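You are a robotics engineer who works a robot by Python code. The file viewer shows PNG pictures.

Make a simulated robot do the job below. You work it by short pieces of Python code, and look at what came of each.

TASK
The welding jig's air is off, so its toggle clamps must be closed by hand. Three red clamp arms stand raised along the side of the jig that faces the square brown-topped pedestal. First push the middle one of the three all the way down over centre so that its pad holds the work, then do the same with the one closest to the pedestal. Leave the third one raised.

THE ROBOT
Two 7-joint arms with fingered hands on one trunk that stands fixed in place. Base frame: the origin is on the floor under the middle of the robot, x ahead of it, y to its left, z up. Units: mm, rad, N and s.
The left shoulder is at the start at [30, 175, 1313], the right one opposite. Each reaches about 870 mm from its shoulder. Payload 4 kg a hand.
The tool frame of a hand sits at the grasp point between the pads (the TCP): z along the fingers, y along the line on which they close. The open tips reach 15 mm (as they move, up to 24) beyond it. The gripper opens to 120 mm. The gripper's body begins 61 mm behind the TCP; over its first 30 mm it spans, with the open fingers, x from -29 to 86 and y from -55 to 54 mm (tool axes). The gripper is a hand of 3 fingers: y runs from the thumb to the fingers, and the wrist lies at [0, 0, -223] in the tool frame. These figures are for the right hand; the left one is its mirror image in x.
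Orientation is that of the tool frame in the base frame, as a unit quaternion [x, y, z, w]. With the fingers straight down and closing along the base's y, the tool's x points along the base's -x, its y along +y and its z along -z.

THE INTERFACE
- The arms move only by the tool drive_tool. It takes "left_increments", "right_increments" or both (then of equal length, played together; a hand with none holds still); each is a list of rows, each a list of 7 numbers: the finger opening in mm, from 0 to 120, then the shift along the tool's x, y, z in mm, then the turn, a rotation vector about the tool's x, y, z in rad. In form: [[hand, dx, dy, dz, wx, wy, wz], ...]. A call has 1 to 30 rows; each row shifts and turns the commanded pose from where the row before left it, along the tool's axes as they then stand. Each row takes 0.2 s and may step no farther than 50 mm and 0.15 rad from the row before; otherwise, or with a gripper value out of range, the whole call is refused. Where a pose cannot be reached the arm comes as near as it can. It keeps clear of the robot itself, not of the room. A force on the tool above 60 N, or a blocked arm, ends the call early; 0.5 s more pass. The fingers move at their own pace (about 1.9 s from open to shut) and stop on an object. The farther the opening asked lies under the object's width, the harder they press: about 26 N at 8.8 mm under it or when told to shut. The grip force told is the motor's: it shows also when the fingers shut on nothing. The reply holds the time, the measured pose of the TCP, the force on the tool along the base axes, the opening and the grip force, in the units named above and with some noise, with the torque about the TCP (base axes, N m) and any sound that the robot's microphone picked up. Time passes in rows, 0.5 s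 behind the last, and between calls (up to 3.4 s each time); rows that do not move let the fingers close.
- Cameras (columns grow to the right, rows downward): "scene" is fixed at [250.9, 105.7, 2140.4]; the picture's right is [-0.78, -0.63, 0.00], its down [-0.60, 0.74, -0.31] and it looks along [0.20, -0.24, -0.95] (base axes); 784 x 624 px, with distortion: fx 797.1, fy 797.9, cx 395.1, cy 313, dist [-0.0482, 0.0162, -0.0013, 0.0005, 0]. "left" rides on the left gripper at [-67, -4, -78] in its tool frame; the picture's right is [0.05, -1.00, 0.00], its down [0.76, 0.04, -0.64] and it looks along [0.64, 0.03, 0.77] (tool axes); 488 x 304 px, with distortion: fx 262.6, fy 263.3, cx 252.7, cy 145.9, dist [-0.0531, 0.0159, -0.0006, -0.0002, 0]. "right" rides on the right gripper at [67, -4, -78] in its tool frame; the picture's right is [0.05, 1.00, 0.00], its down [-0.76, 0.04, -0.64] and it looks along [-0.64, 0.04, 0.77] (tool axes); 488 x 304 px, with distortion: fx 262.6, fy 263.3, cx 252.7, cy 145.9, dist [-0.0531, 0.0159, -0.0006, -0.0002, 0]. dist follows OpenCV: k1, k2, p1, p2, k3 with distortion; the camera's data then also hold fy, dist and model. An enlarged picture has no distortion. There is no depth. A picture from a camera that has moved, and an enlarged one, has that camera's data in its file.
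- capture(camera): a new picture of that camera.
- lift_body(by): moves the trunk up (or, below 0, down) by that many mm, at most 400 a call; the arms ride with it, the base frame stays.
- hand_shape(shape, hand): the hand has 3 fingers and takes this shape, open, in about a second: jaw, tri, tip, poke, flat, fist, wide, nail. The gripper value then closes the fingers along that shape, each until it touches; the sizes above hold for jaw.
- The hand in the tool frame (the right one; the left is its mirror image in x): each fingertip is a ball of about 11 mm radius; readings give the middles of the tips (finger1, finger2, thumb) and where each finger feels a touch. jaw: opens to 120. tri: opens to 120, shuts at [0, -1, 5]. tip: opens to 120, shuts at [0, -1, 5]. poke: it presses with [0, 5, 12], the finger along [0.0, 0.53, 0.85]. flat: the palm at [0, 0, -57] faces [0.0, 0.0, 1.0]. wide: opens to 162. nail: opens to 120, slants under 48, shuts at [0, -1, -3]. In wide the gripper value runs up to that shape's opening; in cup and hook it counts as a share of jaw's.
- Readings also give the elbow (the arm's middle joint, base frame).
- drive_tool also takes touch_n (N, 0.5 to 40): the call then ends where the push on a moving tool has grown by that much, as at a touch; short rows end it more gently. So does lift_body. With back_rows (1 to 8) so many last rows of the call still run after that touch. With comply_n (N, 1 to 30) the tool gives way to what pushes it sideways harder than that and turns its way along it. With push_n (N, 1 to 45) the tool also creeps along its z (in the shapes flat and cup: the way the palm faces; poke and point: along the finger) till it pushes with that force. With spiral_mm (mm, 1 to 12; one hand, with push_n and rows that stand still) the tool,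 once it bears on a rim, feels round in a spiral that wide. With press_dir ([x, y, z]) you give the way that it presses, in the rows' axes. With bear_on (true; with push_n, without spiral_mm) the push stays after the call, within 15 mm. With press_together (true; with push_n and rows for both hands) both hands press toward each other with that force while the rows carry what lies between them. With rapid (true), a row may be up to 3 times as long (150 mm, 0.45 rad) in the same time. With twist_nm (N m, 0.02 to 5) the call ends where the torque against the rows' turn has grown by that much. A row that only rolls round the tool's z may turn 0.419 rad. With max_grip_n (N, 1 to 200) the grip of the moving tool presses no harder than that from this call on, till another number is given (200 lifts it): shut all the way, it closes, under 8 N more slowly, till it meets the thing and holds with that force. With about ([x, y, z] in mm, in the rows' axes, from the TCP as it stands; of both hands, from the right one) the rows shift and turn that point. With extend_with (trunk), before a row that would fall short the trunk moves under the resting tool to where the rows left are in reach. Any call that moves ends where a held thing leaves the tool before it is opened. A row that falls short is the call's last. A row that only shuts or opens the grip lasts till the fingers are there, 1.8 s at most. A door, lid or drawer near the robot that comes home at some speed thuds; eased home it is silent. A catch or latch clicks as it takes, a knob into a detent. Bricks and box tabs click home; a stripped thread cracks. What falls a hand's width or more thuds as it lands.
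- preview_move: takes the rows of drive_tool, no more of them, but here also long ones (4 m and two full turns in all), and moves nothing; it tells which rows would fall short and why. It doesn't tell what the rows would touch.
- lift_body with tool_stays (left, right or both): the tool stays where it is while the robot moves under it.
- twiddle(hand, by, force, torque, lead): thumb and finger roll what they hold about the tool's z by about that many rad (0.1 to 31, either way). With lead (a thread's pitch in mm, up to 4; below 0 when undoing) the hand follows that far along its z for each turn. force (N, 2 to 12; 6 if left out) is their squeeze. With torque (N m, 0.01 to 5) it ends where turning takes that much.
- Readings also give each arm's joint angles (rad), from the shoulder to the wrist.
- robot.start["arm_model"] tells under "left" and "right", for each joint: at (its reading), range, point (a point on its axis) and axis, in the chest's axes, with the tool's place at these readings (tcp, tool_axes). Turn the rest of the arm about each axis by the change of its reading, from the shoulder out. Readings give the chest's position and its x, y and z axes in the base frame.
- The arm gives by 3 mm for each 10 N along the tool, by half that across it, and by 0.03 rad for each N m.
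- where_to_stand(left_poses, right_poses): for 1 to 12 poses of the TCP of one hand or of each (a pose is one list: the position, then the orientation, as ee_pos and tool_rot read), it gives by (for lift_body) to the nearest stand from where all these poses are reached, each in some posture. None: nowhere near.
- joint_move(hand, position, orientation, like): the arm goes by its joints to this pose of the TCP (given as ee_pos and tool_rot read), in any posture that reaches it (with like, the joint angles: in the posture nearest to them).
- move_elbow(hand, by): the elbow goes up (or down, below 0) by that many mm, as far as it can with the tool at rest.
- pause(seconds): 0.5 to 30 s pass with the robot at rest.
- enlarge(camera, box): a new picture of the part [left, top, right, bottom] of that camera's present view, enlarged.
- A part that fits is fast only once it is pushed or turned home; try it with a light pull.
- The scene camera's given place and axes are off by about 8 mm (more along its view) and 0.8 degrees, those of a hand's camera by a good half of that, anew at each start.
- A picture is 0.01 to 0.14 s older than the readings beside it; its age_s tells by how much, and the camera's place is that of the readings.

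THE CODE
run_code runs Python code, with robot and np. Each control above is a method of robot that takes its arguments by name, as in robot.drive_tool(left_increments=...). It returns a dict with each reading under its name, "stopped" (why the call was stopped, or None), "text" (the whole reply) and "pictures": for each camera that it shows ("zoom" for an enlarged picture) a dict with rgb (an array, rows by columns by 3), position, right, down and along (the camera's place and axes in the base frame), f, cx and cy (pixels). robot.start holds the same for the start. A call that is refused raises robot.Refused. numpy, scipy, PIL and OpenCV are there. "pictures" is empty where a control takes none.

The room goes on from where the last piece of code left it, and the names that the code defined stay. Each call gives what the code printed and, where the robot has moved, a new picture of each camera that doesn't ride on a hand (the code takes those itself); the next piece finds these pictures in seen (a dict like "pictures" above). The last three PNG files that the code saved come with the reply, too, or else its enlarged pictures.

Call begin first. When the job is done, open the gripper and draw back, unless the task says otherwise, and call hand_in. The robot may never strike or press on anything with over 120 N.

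Request:
begin()

```text
The code runs in /workdir/runs/start0.
time: 0.0
left_ee_pos: [445.3, 34.9, 1224.7]
left_tool_rot: [0.0, 1.0, 0.0, 0.0]
left_force: [-0.1, -0.2, 0.2]
left_wrist_torque: [0.01, -0.01, -0.01]
left_grip_width: 119.8
left_gripper_force: 0.0
left_shape: jaw
left_fingertips: [[-15.0, 71.5, 5.0], [14.8, 71.2, 5.0], [0.3, -72.2, 2.6]]
left_joint angles: [-0.574, 0.562, -0.223, 1.778, -0.253, 0.96, 2.108]
left_elbow: [204.7, 169.4, 1597.5]
right_ee_pos: [408.0, -377.4, 1279.1]
right_tool_rot: [0.0, 1.0, 0.0, 0.0]
right_force: [-0.1, 0.0, -0.4]
right_wrist_torque: [-0.03, 0.02, -0.02]
right_grip_width: 119.9
right_gripper_force: 0.1
right_shape: jaw
right_fingertips: [[15.4, 70.5, 5.5], [-14.6, 69.8, 5.2], [-0.1, -71.9, 2.6]]
right_joint angles: [0.414, 0.188, 0.108, 1.738, -0.391, 1.136, -1.728]
right_elbow: [122.5, -317.7, 1600.9]
trunk travel left (down, up): [-375.0, 165.0]
chest position: [-0.3, -0.2, 1313.4]
chest axes: [[1.0, 0.0, -0.0003], [0.0, 1.0, 0.0], [0.0003, 0.0, 1.0]]
at 0 s; pictures: scene
```

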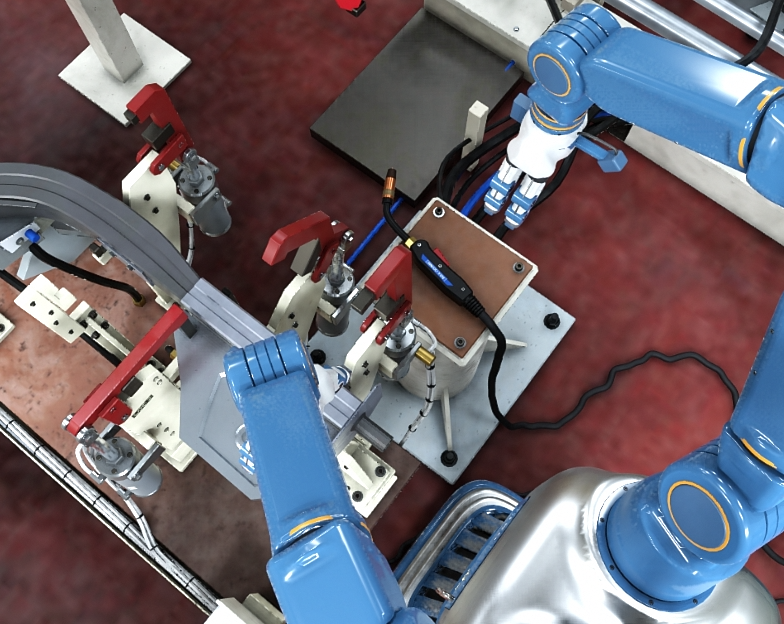

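```python
from PIL import Image
import json
print(robot.start.keys())
print(robot.start['arm_model'])
def save(p,name,scale=1):
    im=Image.fromarray(p['rgb'].astype(np.uint8))
    if scale!=1: im=im.resize((int(im.width*scale),int(im.height*scale)),Image.LANCZOS)
    im.save(name)
r=robot.enlarge(camera='scene',box=[240,190,460,410]); z0=r['pictures']['zoom']; save(z0,'z0.png')
print({k:v for k,v in z0.items() if k!='rgb'}, z0['rgb'].shape)
r=robot.capture(camera='left'); L0=r['pictures']['left']; save(L0,'l0.png',2)
r=robot.capture(camera='right'); R0=r['pictures']['right']; save(R0,'r0.png',2)
print({k:v for k,v in L0.items() if k!='rgb'})
print(r['text'])
```

```text
dict_keys(['stopped', 'text', 'time', 'left_ee_pos', 'left_tool_rot', 'left_force', 'left_wrist_torque', 'left_grip_width', 'left_gripper_force', 'left_shape', 'left_fingertips', 'left_joint angles', 'left_elbow', 'right_ee_pos', 'right_tool_rot', 'right_force', 'right_wrist_torque', 'right_grip_width', 'right_gripper_force', 'right_shape', 'right_fingertips', 'right_joint angles', 'right_elbow', 'trunk travel left (down, up)', 'chest position', 'chest axes', 'pictures', 'arm_model'])
{'left': {'at': [-0.57491, 0.5613, -0.22358, 1.77901, -0.25272, 0.95941, 2.10853], 'range': [[-2.25147, 2.25147], [-1.46608, 2.05949], [-2.56563, 2.56563], [0.03491, 2.56563], [-2.86234, 2.86234], [-2.00713, 2.00713], [-3.00197, 3.00197]], 'point': [[29.6, 120.2, -150.1], [29.5, 175.0, 0.2], [74.1, 176.9, 89.5], [207.4, 165.9, 283.7], [298.3, 122.1, 255.8], [445.3, 34.5, 136.0], [445.4, 34.5, 66.0]], 'axis': [[-0.0003, 0.3429, 0.9394], [0.5439, 0.7883, -0.2876], [-0.4464, -0.0184, -0.8947], [0.3727, 0.9051, -0.2046], [-0.7036, 0.4194, 0.5736], [0.5122, 0.8589, 0.0002], [-0.0006, 0.0001, 1.0]], 'slides': [False, False, False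, False, False, False, False], 'tcp': [445.5, 34.5, -86.6], 'tool_axes': [[-1.0, 0.0, -0.0006], [0.0, 1.0, -0.0001], [0.0006, -0.0001, -1.0]]}, 'right': {'at': [0.41312, 0.18884, 0.10751, 1.73817, -0.39078, 1.13551, -1.72718], 'range': [[-2.25147, 2.25147], [-1.46608, 2.05949], [-2.56563, 2.56563], [0.03491, 2.56563], [-2.86234, 2.86234], [-2.00713, 2.00713], [-3.00197, 3.00197]], 'point': [[29.6, -120.1, -150.1], [29.5, -175.0, 0.2], [46.7, -215.7, 89.8], [120.4, -318.2, 288.8], [220.2, -347.9, 277.5], [407.3, -377.3, 189.5], [407.4, -377.3, 119.5]], 'axis': [[0.0003, 0.3429, -0.9394], [0.4014, 0.8604, 0.3142], [0.1716, -0.4076, 0.8969], [0.3025, 0.8882, 0.3457], [0.8959, -0.1411, -0.4213], [0.1558, 0.9878, 0.0004], [0.0004, 0.0003, -1.0]], 'slides': [False, False, False, False, False, False, False], 'tcp': [407.4, -377.3, -33.1], 'tool_axes': [[-1.0, 0.0001, -0.0004], [0.0001, 1.0, 0.0003], [0.0004, 0.0003, -1.0]]}}
{'position': array([ 250.9,  105.7, 2140.4]), 'right': array([-0.7773, -0.6291,  0.    ]), 'down': array([-0.598 ,  0.7388, -0.3109]), 'along': array([ 0.1956, -0.2416, -0.9504]), 'f': 2277.5, 'cx': 521.3, 'cy': 351.8, 'age_s': 0.04} (630, 784, 3)
{'position': array([ 514.4,   30.8, 1304.7]), 'right': array([-0.0545, -0.9985, -0.0016]), 'down': array([-0.7647,  0.0406,  0.6431]), 'along': array([-0.6421,  0.0363, -0.7657]), 'f': 262.6, 'cx': 252.7, 'cy': 145.9, 'fy': 263.3, 'dist': array([-0.0531,  0.0159, -0.0006, -0.0002,  0.    ]), 'model': 'radial', 'age_s': 0.034}
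taken
at 0 s; pictures: z0.png, l0.png, r0.png
```

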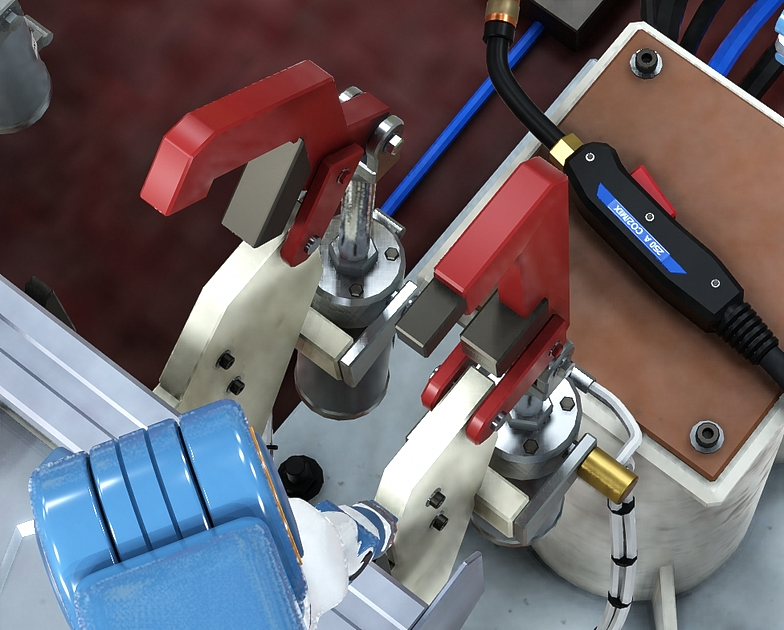

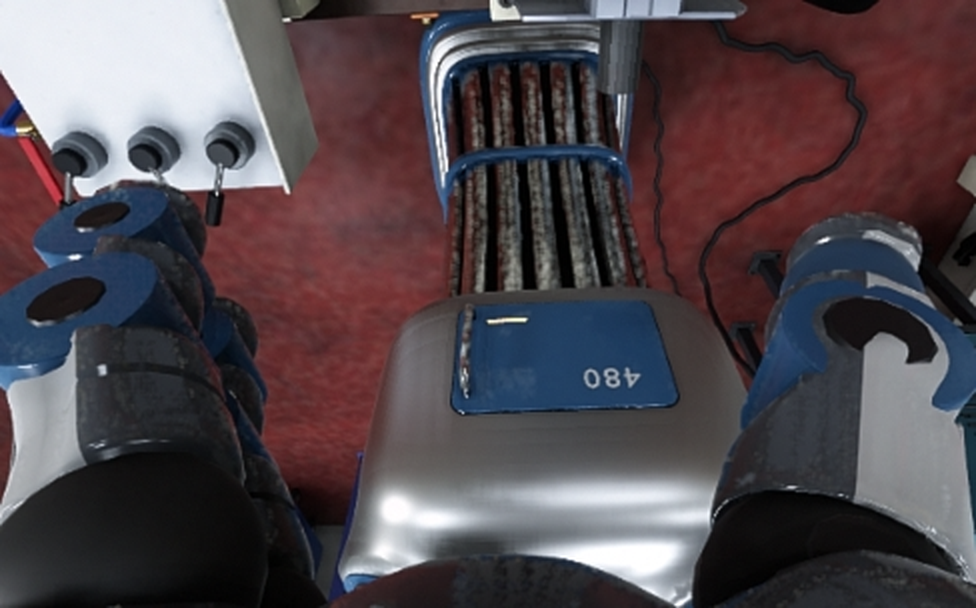

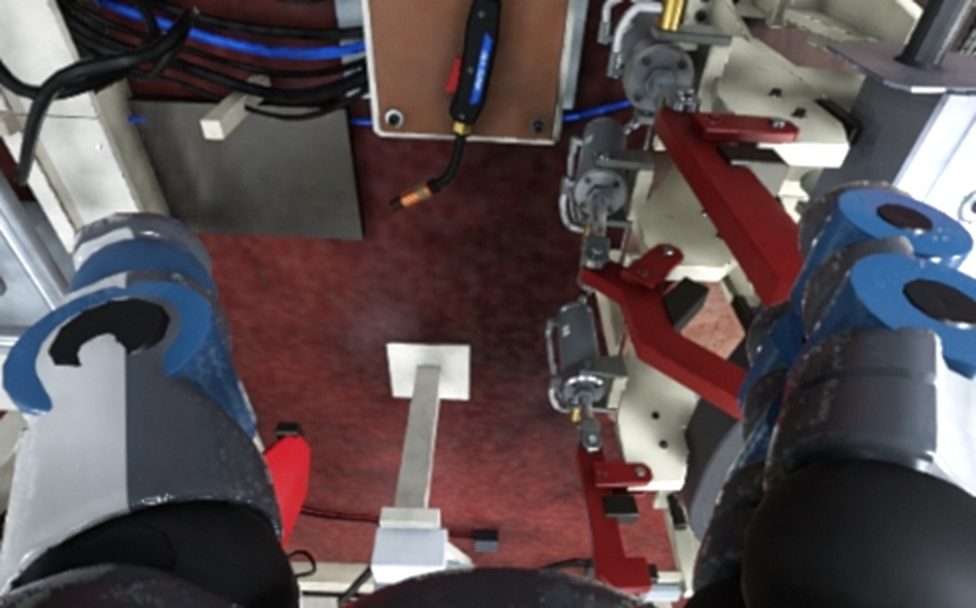

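```python
import cv2
from scipy.spatial.transform import Rotation as Rot
np.set_printoptions(precision=1,suppress=True)
def ray(p,u,v):
    fx=p['f']; fy=p.get('fy',fx)
    if 'dist' in p and p['dist'] is not None:
        K=np.array([[fx,0,p['cx']],[0,fy,p['cy']],[0,0,1.]])
        x,y=cv2.undistortPoints(np.array([[[u,v]]],float),K,np.array(p['dist'],float))[0,0]
    else: x,y=(u-p['cx'])/fx,(v-p['cy'])/fy
    d=np.array(p['along'])+x*np.array(p['right'])+y*np.array(p['down'])
    return np.array(p['position'],float),d/np.linalg.norm(d)
def tri(*obs):
    A=np.zeros((3,3));b=np.zeros(3);rs=[ray(*o) for o in obs]
    for o,d in rs:
        M=np.eye(3)-np.outer(d,d);A+=M;b+=M@o
    X=np.linalg.solve(A,b)
    return X,[round(float(np.linalg.norm(np.cross(X-o,d))),1) for o,d in rs]
def proj(p,X):
    X=np.atleast_2d(np.array(X,float))-p['position']
    c=np.stack([X@p['right'],X@p['down'],X@p['along']],1)
    fx=p['f']; fy=p.get('fy',fx)
    K=np.array([[fx,0,p['cx']],[0,fy,p['cy']],[0,0,1.]])
    d=np.array(p['dist'],float) if 'dist' in p else np.zeros(5)
    return cv2.projectPoints(c,np.zeros(3),np.zeros(3),K,d)[0][:,0]
def onplane(p,u,v,ax,val):
    o,d=ray(p,u,v); return o+d*(val-o[ax])/d[ax]
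r=robot.enlarge(camera='right',box=[260,0,420,150]); zr0=r['pictures']['zoom']; save(zr0,'zr0.png')
r=robot.enlarge(camera='right',box=[260,110,420,304]); zr1=r['pictures']['zoom']; save(zr1,'zr1.png')
r=robot.enlarge(camera='scene',box=[90,70,290,270]); z1=r['pictures']['zoom']; save(z1,'z1.png')
S0=robot.start['pictures']['scene']
print({k:v for k,v in R0.items() if k!='rgb'})
```

```text
{'position': array([ 341.8, -381.5, 1357.4]), 'right': array([-0.1,  1. ,  0. ]), 'down': array([0.8, 0. , 0.6]), 'along': array([ 0.6,  0. , -0.8]), 'f': 262.6, 'cx': 252.7, 'cy': 145.9, 'fy': 263.3, 'dist': array([-0.1,  0. , -0. , -0. ,  0. ]), 'model': 'radial', 'age_s': 0.022}
at 0 s; pictures: zr0.png, zr1.png, z1.png
```

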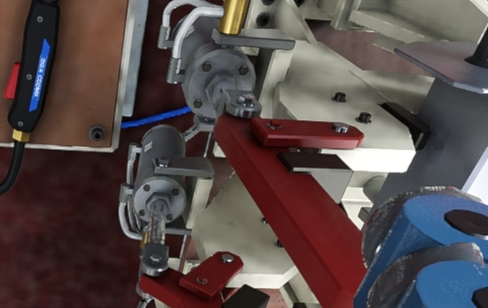

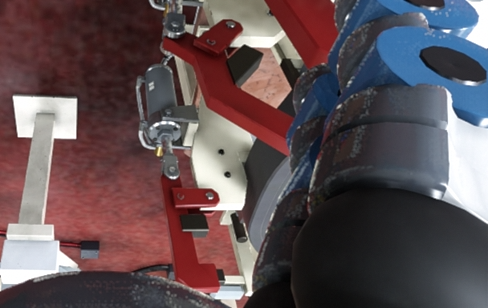

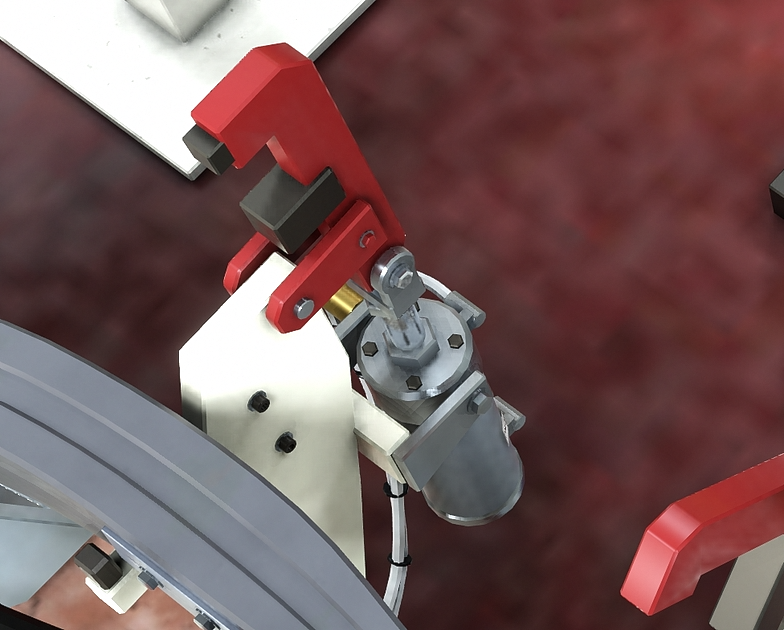

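```python
np.set_printoptions(precision=3,suppress=True)
print({k:v for k,v in S0.items() if k!='rgb'})
print('ped bolt',tri((z0,645,59),(R0,197,59.5)))
print('torch tip',tri((S0,391,171),(R0,197,103)))
print('near pivot',tri((z0,499,420),(zr0,340,127)))
print('mid pivot',tri((z0,312,243),(zr0,228,258)))
print('far pivot',tri((z1,303,309),(zr1,210,198)))
print('mid clevis',tri((z0,394,143),(zr0,156,258)))
print('far clevis',tri((z1,402,277),(zr1,171,168)))
print('near link bolt',tri((z0,557,349),(zr0,273,124)))
print('mid link bolt',tri((z0,343,176),(zr0,201,281)))
print('far link bolt',tri((z1,367,238),(zr1,182,197)))
for nm in ['zr0','zr1']:
    save(globals()[nm],nm+'.png',2.5)
```

```text
{'position': array([ 250.9,  105.7, 2140.4]), 'right': array([-0.777, -0.629,  0.   ]), 'down': array([-0.598,  0.739, -0.311]), 'along': array([ 0.196, -0.242, -0.95 ]), 'f': 797.1, 'cx': 395.1, 'cy': 313.0, 'fy': 797.9, 'dist': array([-0.048,  0.016, -0.001,  0.001,  0.   ]), 'model': 'radial', 'age_s': 0.04}
ped bolt (array([ 645.211, -525.084,  602.63 ]), [6.4, 6.4])
torch tip (array([ 773.56 , -526.435,  632.43 ]), [9.9, 9.9])
near pivot (array([ 483.998, -158.179,  959.303]), [5.1, 5.1])
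mid pivot (array([ 648.312, -187.878,  903.131]), [7.0, 7.0])
far pivot (array([ 960.491, -155.217,  972.938]), [13.9, 13.9])
mid clevis (array([ 649.363, -264.859,  908.48 ]), [6.5, 6.5])
far clevis (array([ 965.986, -215.836,  912.431]), [12.0, 12.0])
near link bolt (array([ 485.098, -209.991,  957.815]), [5.0, 5.0])
mid link bolt (array([ 650.412, -222.577,  940.498]), [8.5, 8.5])
far link bolt (array([ 960.799, -205.482,  974.193]), [11.8, 11.8])
at 0 s; pictures: zr0.png, zr1.png
```

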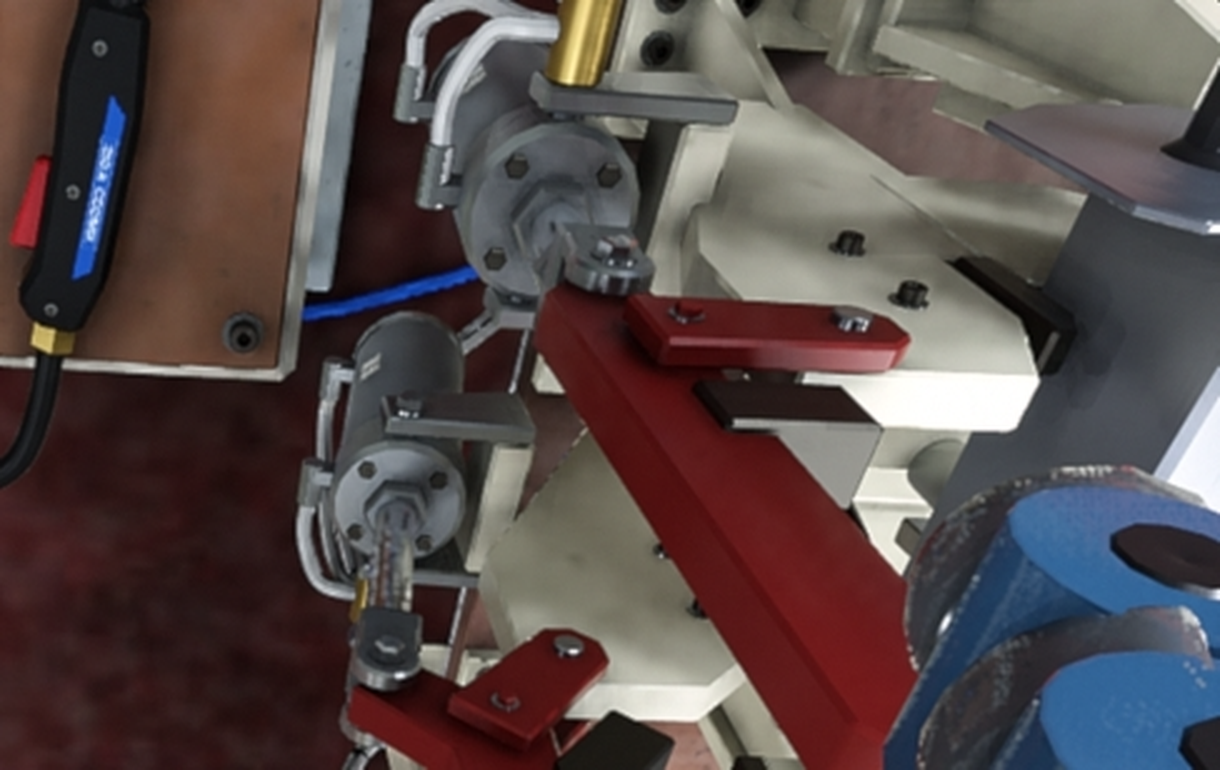

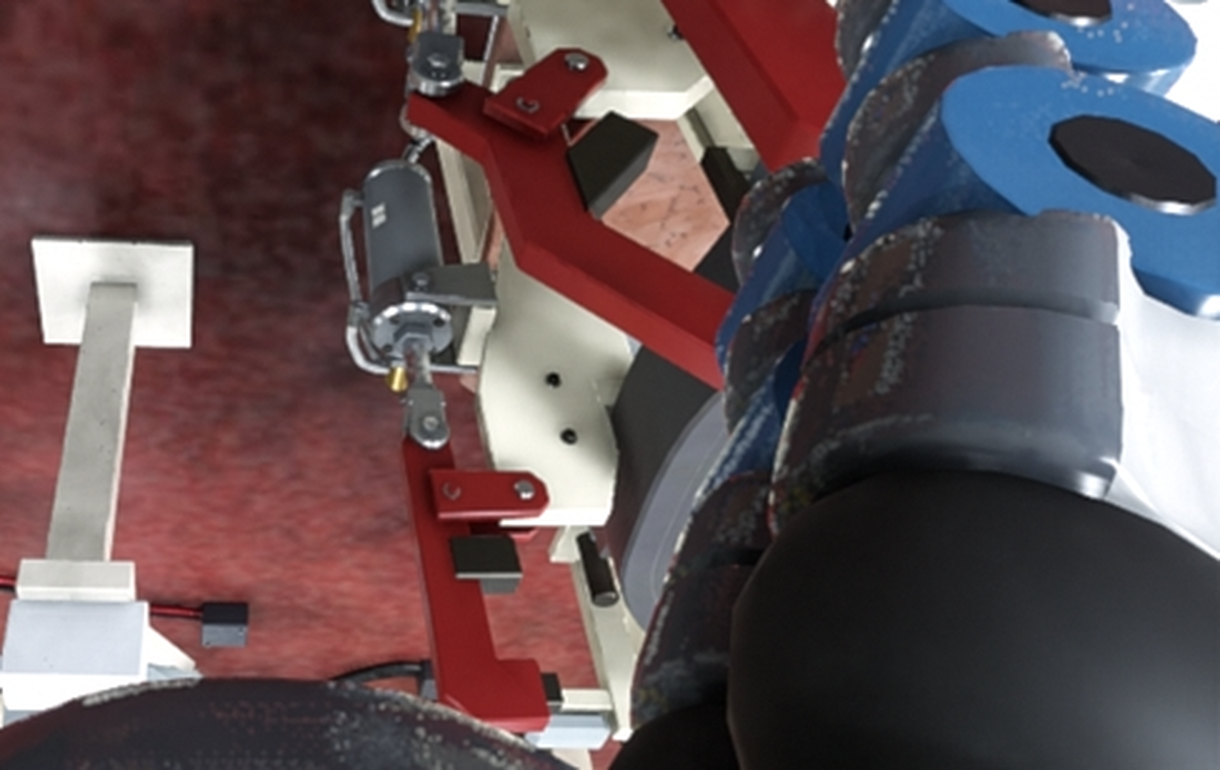

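```python
last=robot.start
grip={'left':120,'right':120}
def pose(h,r=None):
    r=r or last
    return np.array(r[h+'_ee_pos'],float),Rot.from_quat(r[h+'_tool_rot'])
def rows_for(p0,R0_,wps,g,step=35,astep=0.12):
    rows=[];p=p0.copy();R=R0_
    for (p1,R1) in wps:
        p1=np.array(p1,float); R1=R if R1 is None else R1
        rv=(R.inv()*R1).as_rotvec()
        n=int(max(1,np.ceil(np.linalg.norm(p1-p)/step),np.ceil(np.linalg.norm(rv)/astep)))
        ps,Rs=p.copy(),R
        for i in range(1,n+1):
            pn=ps+(p1-ps)*i/n; Rn=Rs*Rot.from_rotvec(rv*i/n)
            rows.append([float(g)]+[float(v) for v in R.inv().apply(pn-p)]+[float(v) for v in (R.inv()*Rn).as_rotvec()])
            p,R=pn,Rn
    return rows
def brief(h,r):
    print('t',r['time'],h,'pos',r[h+'_ee_pos'],'q',r[h+'_tool_rot'],'F',r[h+'_force'],'T',r[h+'_wrist_torque'],'elb',r[h+'_elbow'],'stop',r['stopped'],[ (k,r[k]) for k in r if 'sound' in k or 'touch' in k])
def go(h,wps,step=35,astep=0.12,prev=False,**kw):
    global last
    p,R=pose(h)
    rows=rows_for(p,R,wps,grip[h],step,astep)
    if prev:
        r=robot.preview_move(**{h+'_increments':rows[:30]}); print(len(rows),r['text']); return r
    for i in range(0,len(rows),30):
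        r=robot.drive_tool(**{h+'_increments':rows[i:i+30]},**kw); last=r
        brief(h,r)
        if r['stopped']: print(r['text']); break
    return r
go('left',[([445,35,1290],None),([380,330,1300],None)],prev=True)
r=go('left',[([445,35,1290],None),([380,330,1300],None)])
print(r['text'])
```

```text
11 every row is in reach
left fingertips at the last pose, as now bent (base frame): [[396.0, 401.0, 1297.0], [366.0, 401.0, 1297.0], [381.0, 258.0, 1299.0]]
t 2.9 left pos [376.7, 326.0, 1302.8] q [0.0, 1.0, 0.0, 0.0] F [0.5, -0.9, 0.8] T [0.01, -0.01, 0.02] elb [84.6, 287.9, 1624.9] stop None []
time: 2.9
left_ee_pos: [376.7, 326.0, 1302.8]
left_tool_rot: [0.0, 1.0, 0.0, 0.0]
left_force: [0.5, -0.9, 0.8]
left_wrist_torque: [0.01, -0.01, 0.02]
left_grip_width: 119.8
left_gripper_force: 0.0
left_shape: jaw
left_fingertips: [[-15.0, 71.5, 5.0], [14.8, 71.2, 5.0], [0.3, -72.2, 2.6]]
left_joint angles: [-0.239, 0.065, -0.457, 1.887, -0.346, 1.143, 1.489]
left_elbow: [84.6, 287.9, 1624.9]
right_ee_pos: [408.0, -377.9, 1278.9]
right_tool_rot: [0.0, 1.0, 0.0, 0.0]
right_force: [0.5, 0.2, 0.4]
right_wrist_torque: [0.02, 0.01, 0.01]
right_grip_width: 119.9
right_gripper_force: 0.2
right_shape: jaw
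right_fingertips: [[15.4, 70.5, 5.5], [-14.6, 69.8, 5.2], [-0.1, -71.9, 2.6]]
right_joint angles: [0.414, 0.188, 0.108, 1.738, -0.391, 1.136, -1.728]
right_elbow: [122.5, -317.7, 1600.9]
left joints allow a turn about the tool's z of: [4.538, -1.396]
trunk travel left (down, up): [-375.0, 165.0]
chest position: [-0.2, -0.7, 1313.4]
chest axes: [[1.0, 0.0, -0.0004], [0.0, 1.0, 0.0004], [0.0004, -0.0004, 1.0]]
at 3 s; pictures: scene
```

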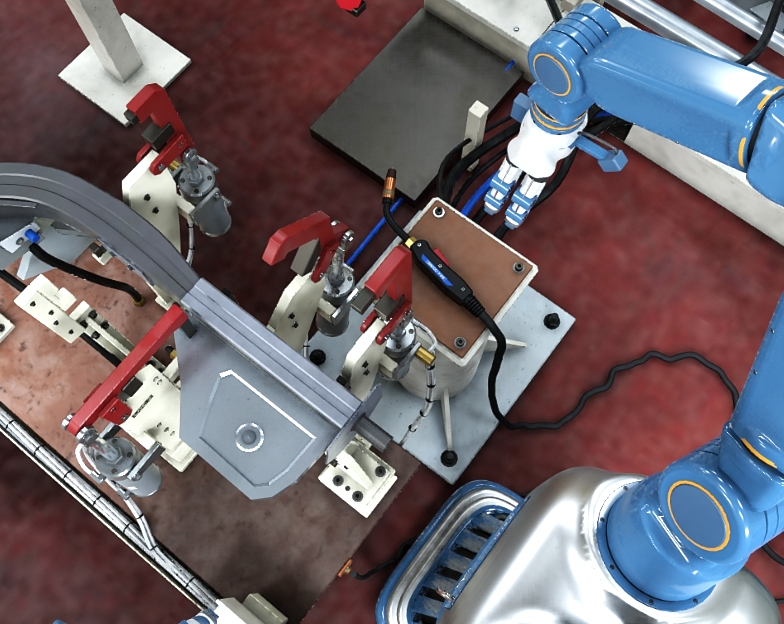

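```python
Rdown=Rot.from_quat([0,1,0,0])
def Rz(a): return Rot.from_rotvec([0,0,a])
def Rx(a): return Rot.from_rotvec([a,0,0])
def Ry(a): return Rot.from_rotvec([0,a,0])
wps=[([400,290,1300],Rdown*Rz(1.9)),([450,200,1280],Rdown*Rz(3.9))]
go('left',wps,prev=True,astep=0.14)
```

```text
29 every row is in reach
left fingertips at the last pose, as now bent (base frame): [[394.0, 163.0, 1274.0], [416.0, 142.0, 1274.0], [504.0, 256.0, 1276.0]]
at 3 s; pictures: scene
```

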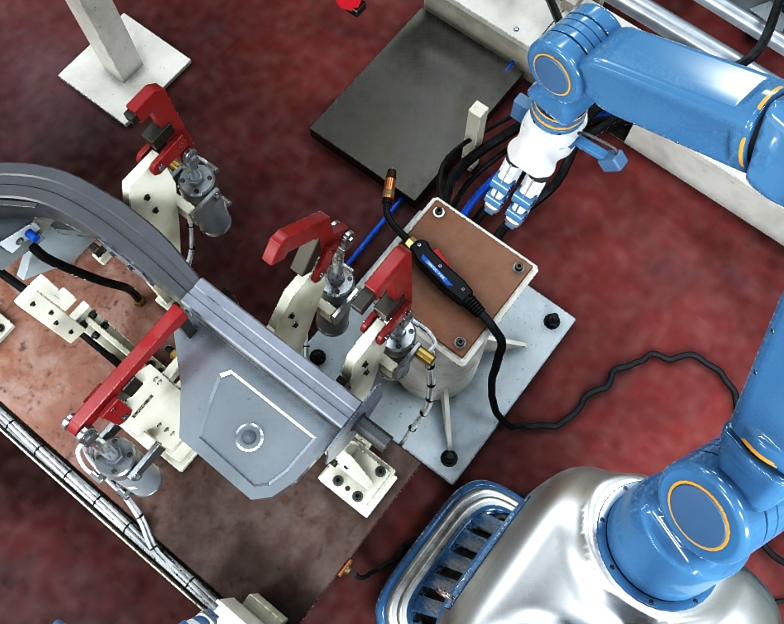

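```python
r=go('left',wps,astep=0.14)
robot.pause(seconds=0.5)
r=robot.capture(camera='left'); L1=r['pictures']['left']; save(L1,'l1.png',2)
print({k:v for k,v in L1.items() if k!='rgb'})
```

```text
t 9.2 left pos [453.3, 202.5, 1279.5] q [0.928, -0.372, 0.0, -0.002] F [-1.2, 0.7, 0.2] T [-0.03, 0.0, -0.01] elb [169.7, 268.7, 1602.8] stop None []
{'position': array([ 408.8,  252.2, 1357.9]), 'right': array([0.726, 0.687, 0.003]), 'down': array([ 0.525, -0.558,  0.642]), 'along': array([ 0.443, -0.465, -0.767]), 'f': 262.6, 'cx': 252.7, 'cy': 145.9, 'fy': 263.3, 'dist': array([-0.053,  0.016, -0.001, -0.   ,  0.   ]), 'model': 'radial', 'age_s': 0.047}
at 10 s; pictures: scene, l1.png
```

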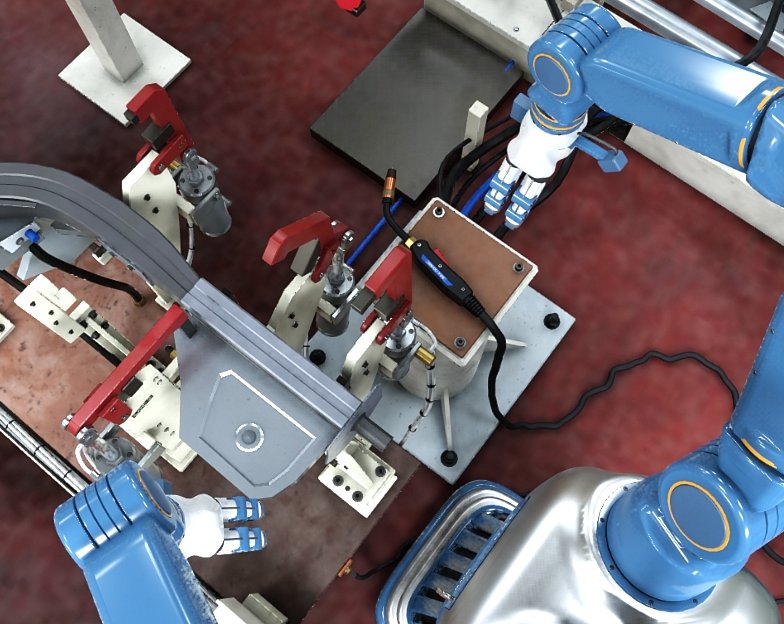

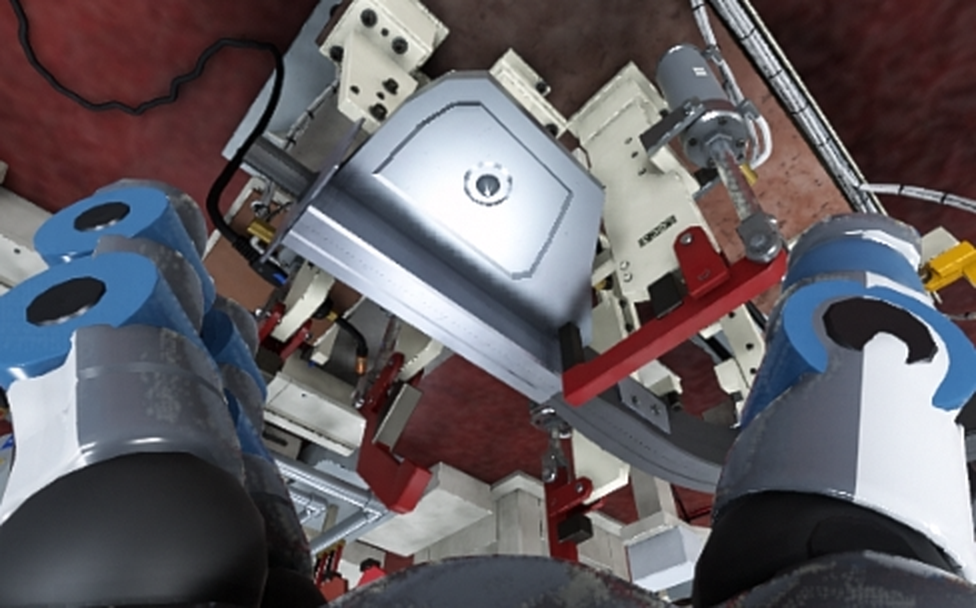

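```python
def flip(p):
    q=dict(p); H,W=p['rgb'].shape[:2]
    q['rgb']=p['rgb'][::-1,::-1].copy(); q['right']=-np.array(p['right']); q['down']=-np.array(p['down'])
    q['cx']=W-1-p['cx']; q['cy']=H-1-p['cy']
    if 'dist' in p:
        d=np.array(p['dist'],float).copy(); d[2:4]*=-1; q['dist']=d
    return q
def up(p,s):
    q=dict(p); H,W=p['rgb'].shape[:2]
    q['rgb']=np.array(Image.fromarray(p['rgb'].astype(np.uint8)).resize((int(W*s),int(H*s)),Image.LANCZOS))
    q['f']=p['f']*s; q['fy']=p.get('fy',p['f'])*s; q['cx']=(p['cx']+.5)*s-.5; q['cy']=(p['cy']+.5)*s-.5
    return q
def cap(cam,name,s=2.5):
    p=robot.capture(camera=cam)['pictures'][cam]
    if cam!='scene': p=flip(p)
    p=up(p,s); save(p,name+'.png'); globals()[name]=p; return p
def zoom(cam,center_or_box,name,half=60,s=2.5):
    if len(center_or_box)==3:
        p=robot.capture(camera=cam)['pictures'][cam]
        u,v=proj(p,center_or_box)[0]; H,W=p['rgb'].shape[:2]
        hw=half*W/H
        u=min(max(u,hw),W-hw); v=min(max(v,half),H-half)
        box=[int(u-hw),int(v-half),int(u+hw),int(v+half)]
    else: box=center_or_box
    p=robot.enlarge(camera=cam,box=box)['pictures']['zoom']
    if cam!='scene': p=flip(p)
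    else: s=s/2
    p=up(p,s); save(p,name+'.png'); globals()[name]=p; return p
CAM={'left':(np.array([-67,-4,-78.]),np.array([[0.05,-1,0],[0.76,0.04,-0.64],[0.64,0.03,0.77]])),
     'right':(np.array([67,-4,-78.]),np.array([[0.05,1,0],[-0.76,0.04,-0.64],[-0.64,0.04,0.77]]))}
def aim(h,c,t):
    c=np.array(c,float);a=np.array(t,float)-c;a/=np.linalg.norm(a)
    d=np.array([0,0,1.])-a*a[2]; d/=np.linalg.norm(d); rr=np.cross(d,a)
    off,M=CAM[h]
    R=Rot.align_vectors(np.array([rr,d,a]),M)[0]
    return c-R.apply(off),R
print('mid tip',tri((z0,168,214),(L1,207,256)))
print('mid tip2',tri((z0,140,196),(L1,216,236)))
p,R=aim('left',[330,60,1230],[600,-130,1020]); print(p,R.as_matrix())
go('left',[(p,R)],prev=True)
```

```text
mid tip (array([ 629.865,  -93.406, 1149.513]), [4.3, 4.3])
mid tip2 (array([ 658.918, -104.549, 1099.658]), [2.7, 2.7])
[ 401.197    8.981 1175.99 ] [[ 0.807 -0.536  0.247]
 [-0.507 -0.844 -0.175]
 [ 0.302  0.016 -0.953]]
7 every row is in reach
left fingertips at the last pose, as now bent (base frame): [[354.0, -44.0, 1169.0], [378.0, -59.0, 1178.0], [442.0, 70.0, 1172.0]]
at 10 s; pictures: scene
```

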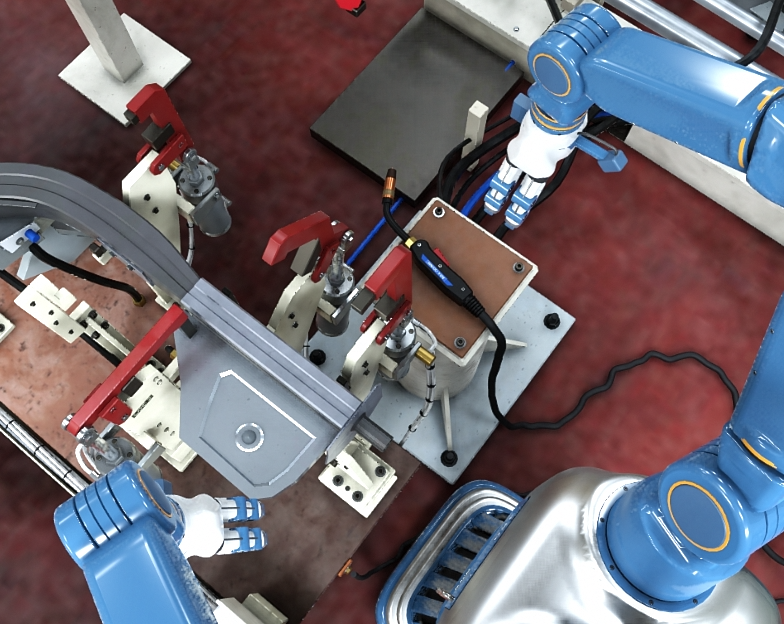

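```python
go('left',[(p,R)])
robot.pause(seconds=0.5)
cap('left','A1'); zoom('left',[660,-150,1000],'A2',half=65);zoom('left',[500,-170,1030],'A3',half=85)
```

```text
t 11.9 left pos [404.3, 8.4, 1176.8] q [0.949, -0.276, 0.142, 0.052] F [-0.6, 0.0, 1.1] T [0.0, 0.0, 0.0] elb [183.4, 194.1, 1608.2] stop None []
at 12 s; pictures: scene, A1.png, A2.png, A3.png
```

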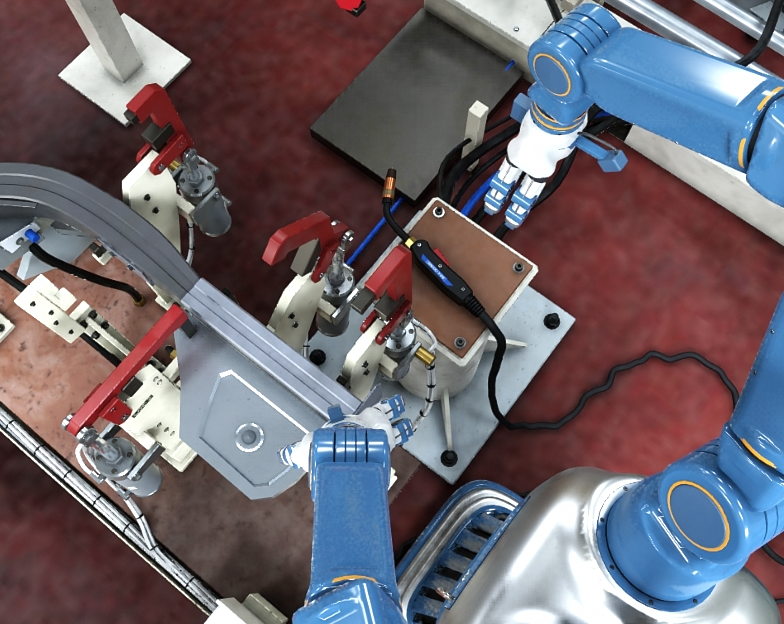

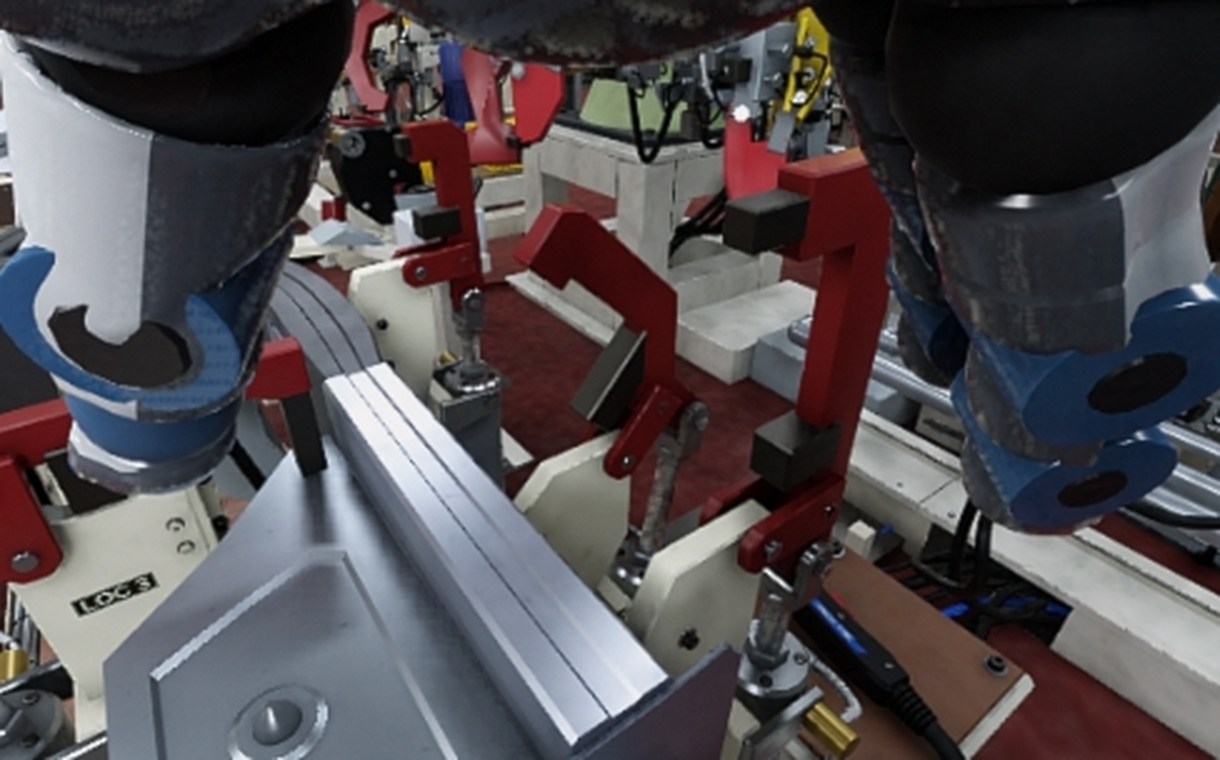

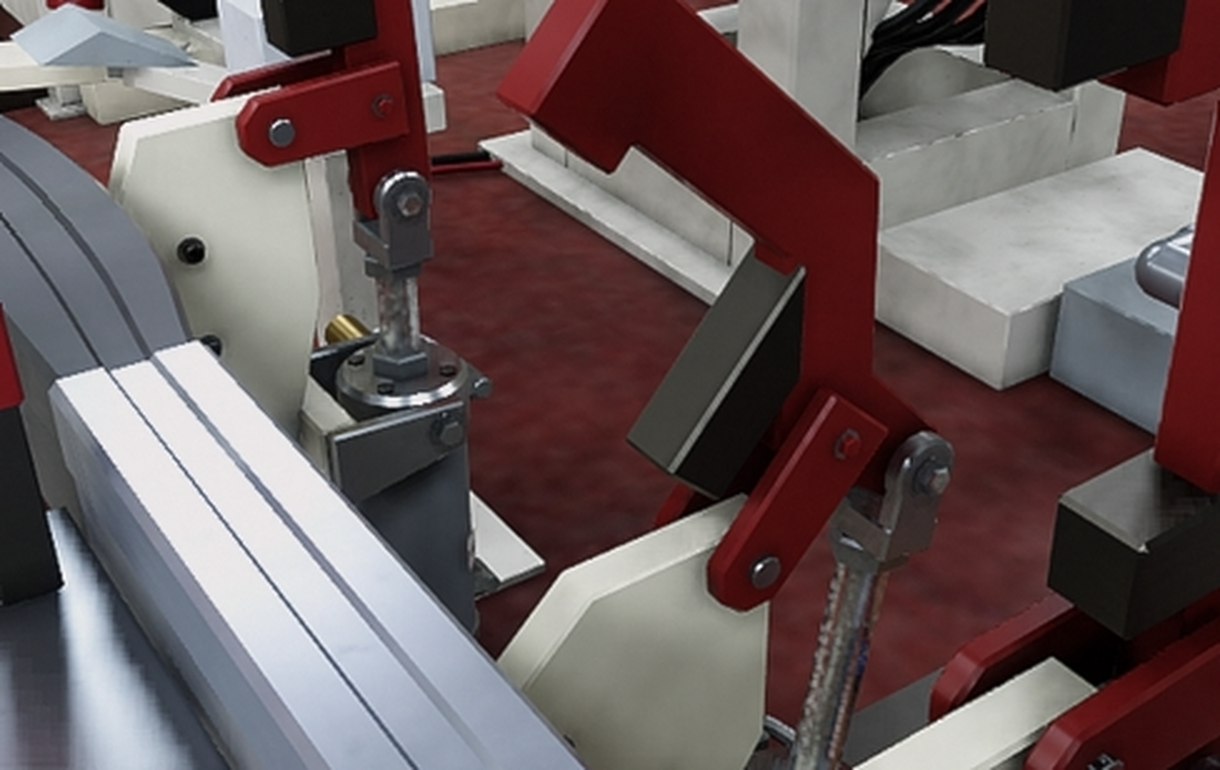

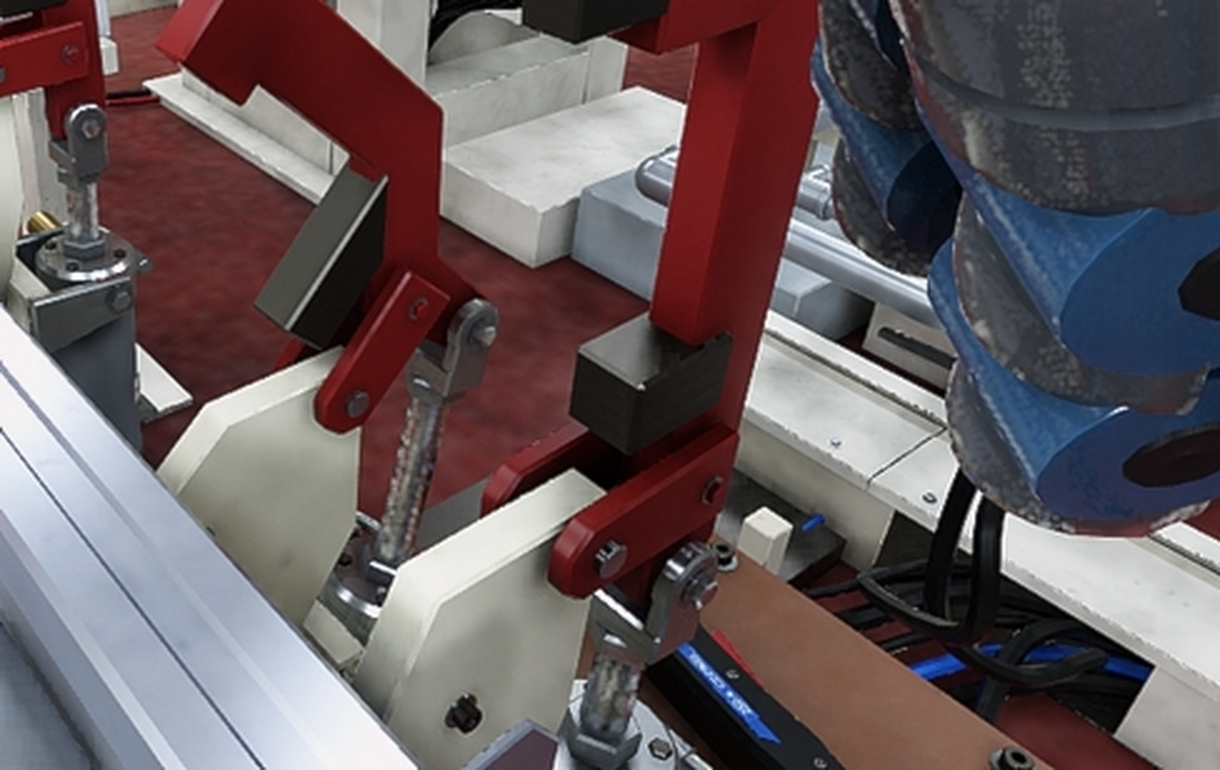

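```python
np.set_printoptions(precision=1,suppress=True)
print('near pivot',tri((z0,499,420),(zr0,340,127),(A3,613,560)),tri((zr0,340,127),(A3,613,560)))
print('mid pivot',tri((z0,312,243),(zr0,228,258),(A2,766,572)),tri((zr0,228,258),(A2,766,572)))
print('far pivot',tri((z1,303,309),(zr1,210,198),(A2,282,132)),tri((zr1,210,198),(A2,282,132)))
print('mid clevis',tri((z0,394,143),(zr0,156,258),(A2,936,481)),tri((zr0,156,258),(A2,936,481)))
print('near link bolt',tri((z0,557,349),(zr0,273,124),(A3,714,490)),tri((zr0,273,124),(A3,714,490)))
print('mid link bolt',tri((z0,343,176),(zr0,201,281),(A2,849,444)),tri((zr0,201,281),(A2,849,444)))
p,R=aim('left',[290,-70,1300],[600,-150,1060]); print(p,R.as_matrix())
go('left',[(p,R)])
robot.pause(seconds=0.5)
cap('left','B1'); zoom('left',[660,-150,1030],'B2',half=65);zoom('left',[500,-170,1070],'B3',half=100)
```

```text
near pivot (array([ 479.9, -162.2,  973.3]), [8.9, 5.9, 5.2]) (array([ 481.6, -168. ,  974.9]), [1.8, 1.8])
mid pivot (array([ 640.3, -191.6,  918.1]), [11.1, 6.8, 6.1]) (array([ 641.6, -198. ,  919.8]), [2.2, 2.2])
far pivot (array([ 951.3, -160.4,  979.8]), [17.9, 11.9, 9.3]) (array([ 955.3, -169.8,  981.4]), [5.0, 5.0])
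mid clevis (array([ 639.5, -266.8,  925.9]), [10.8, 6.7, 6.1]) (array([ 640.1, -273.2,  927.5]), [2.3, 2.3])
near link bolt (array([ 480.5, -212.9,  974.3]), [9.1, 6.1, 4.8]) (array([ 482.2, -218.7,  975.8]), [1.3, 1.3])
mid link bolt (array([ 641.6, -225.6,  955.5]), [12.2, 8.3, 6.1]) (array([ 643.8, -232.9,  956.8]), [2.6, 2.6])
[ 370.4  -91.5 1239.4] [[ 1.  -0.2  0.2]
 [-0.2 -1.  -0.1]
 [ 0.2  0.  -1. ]]
t 13.8 left pos [368.3, -89.9, 1239.2] q [0.988, -0.099, 0.114, 0.019] F [-0.4, 0.1, -0.4] T [0.0, -0.02, 0.0] elb [159.5, 131.2, 1617.8] stop None []
at 14 s; pictures: scene, B1.png, B2.png, B3.png
```

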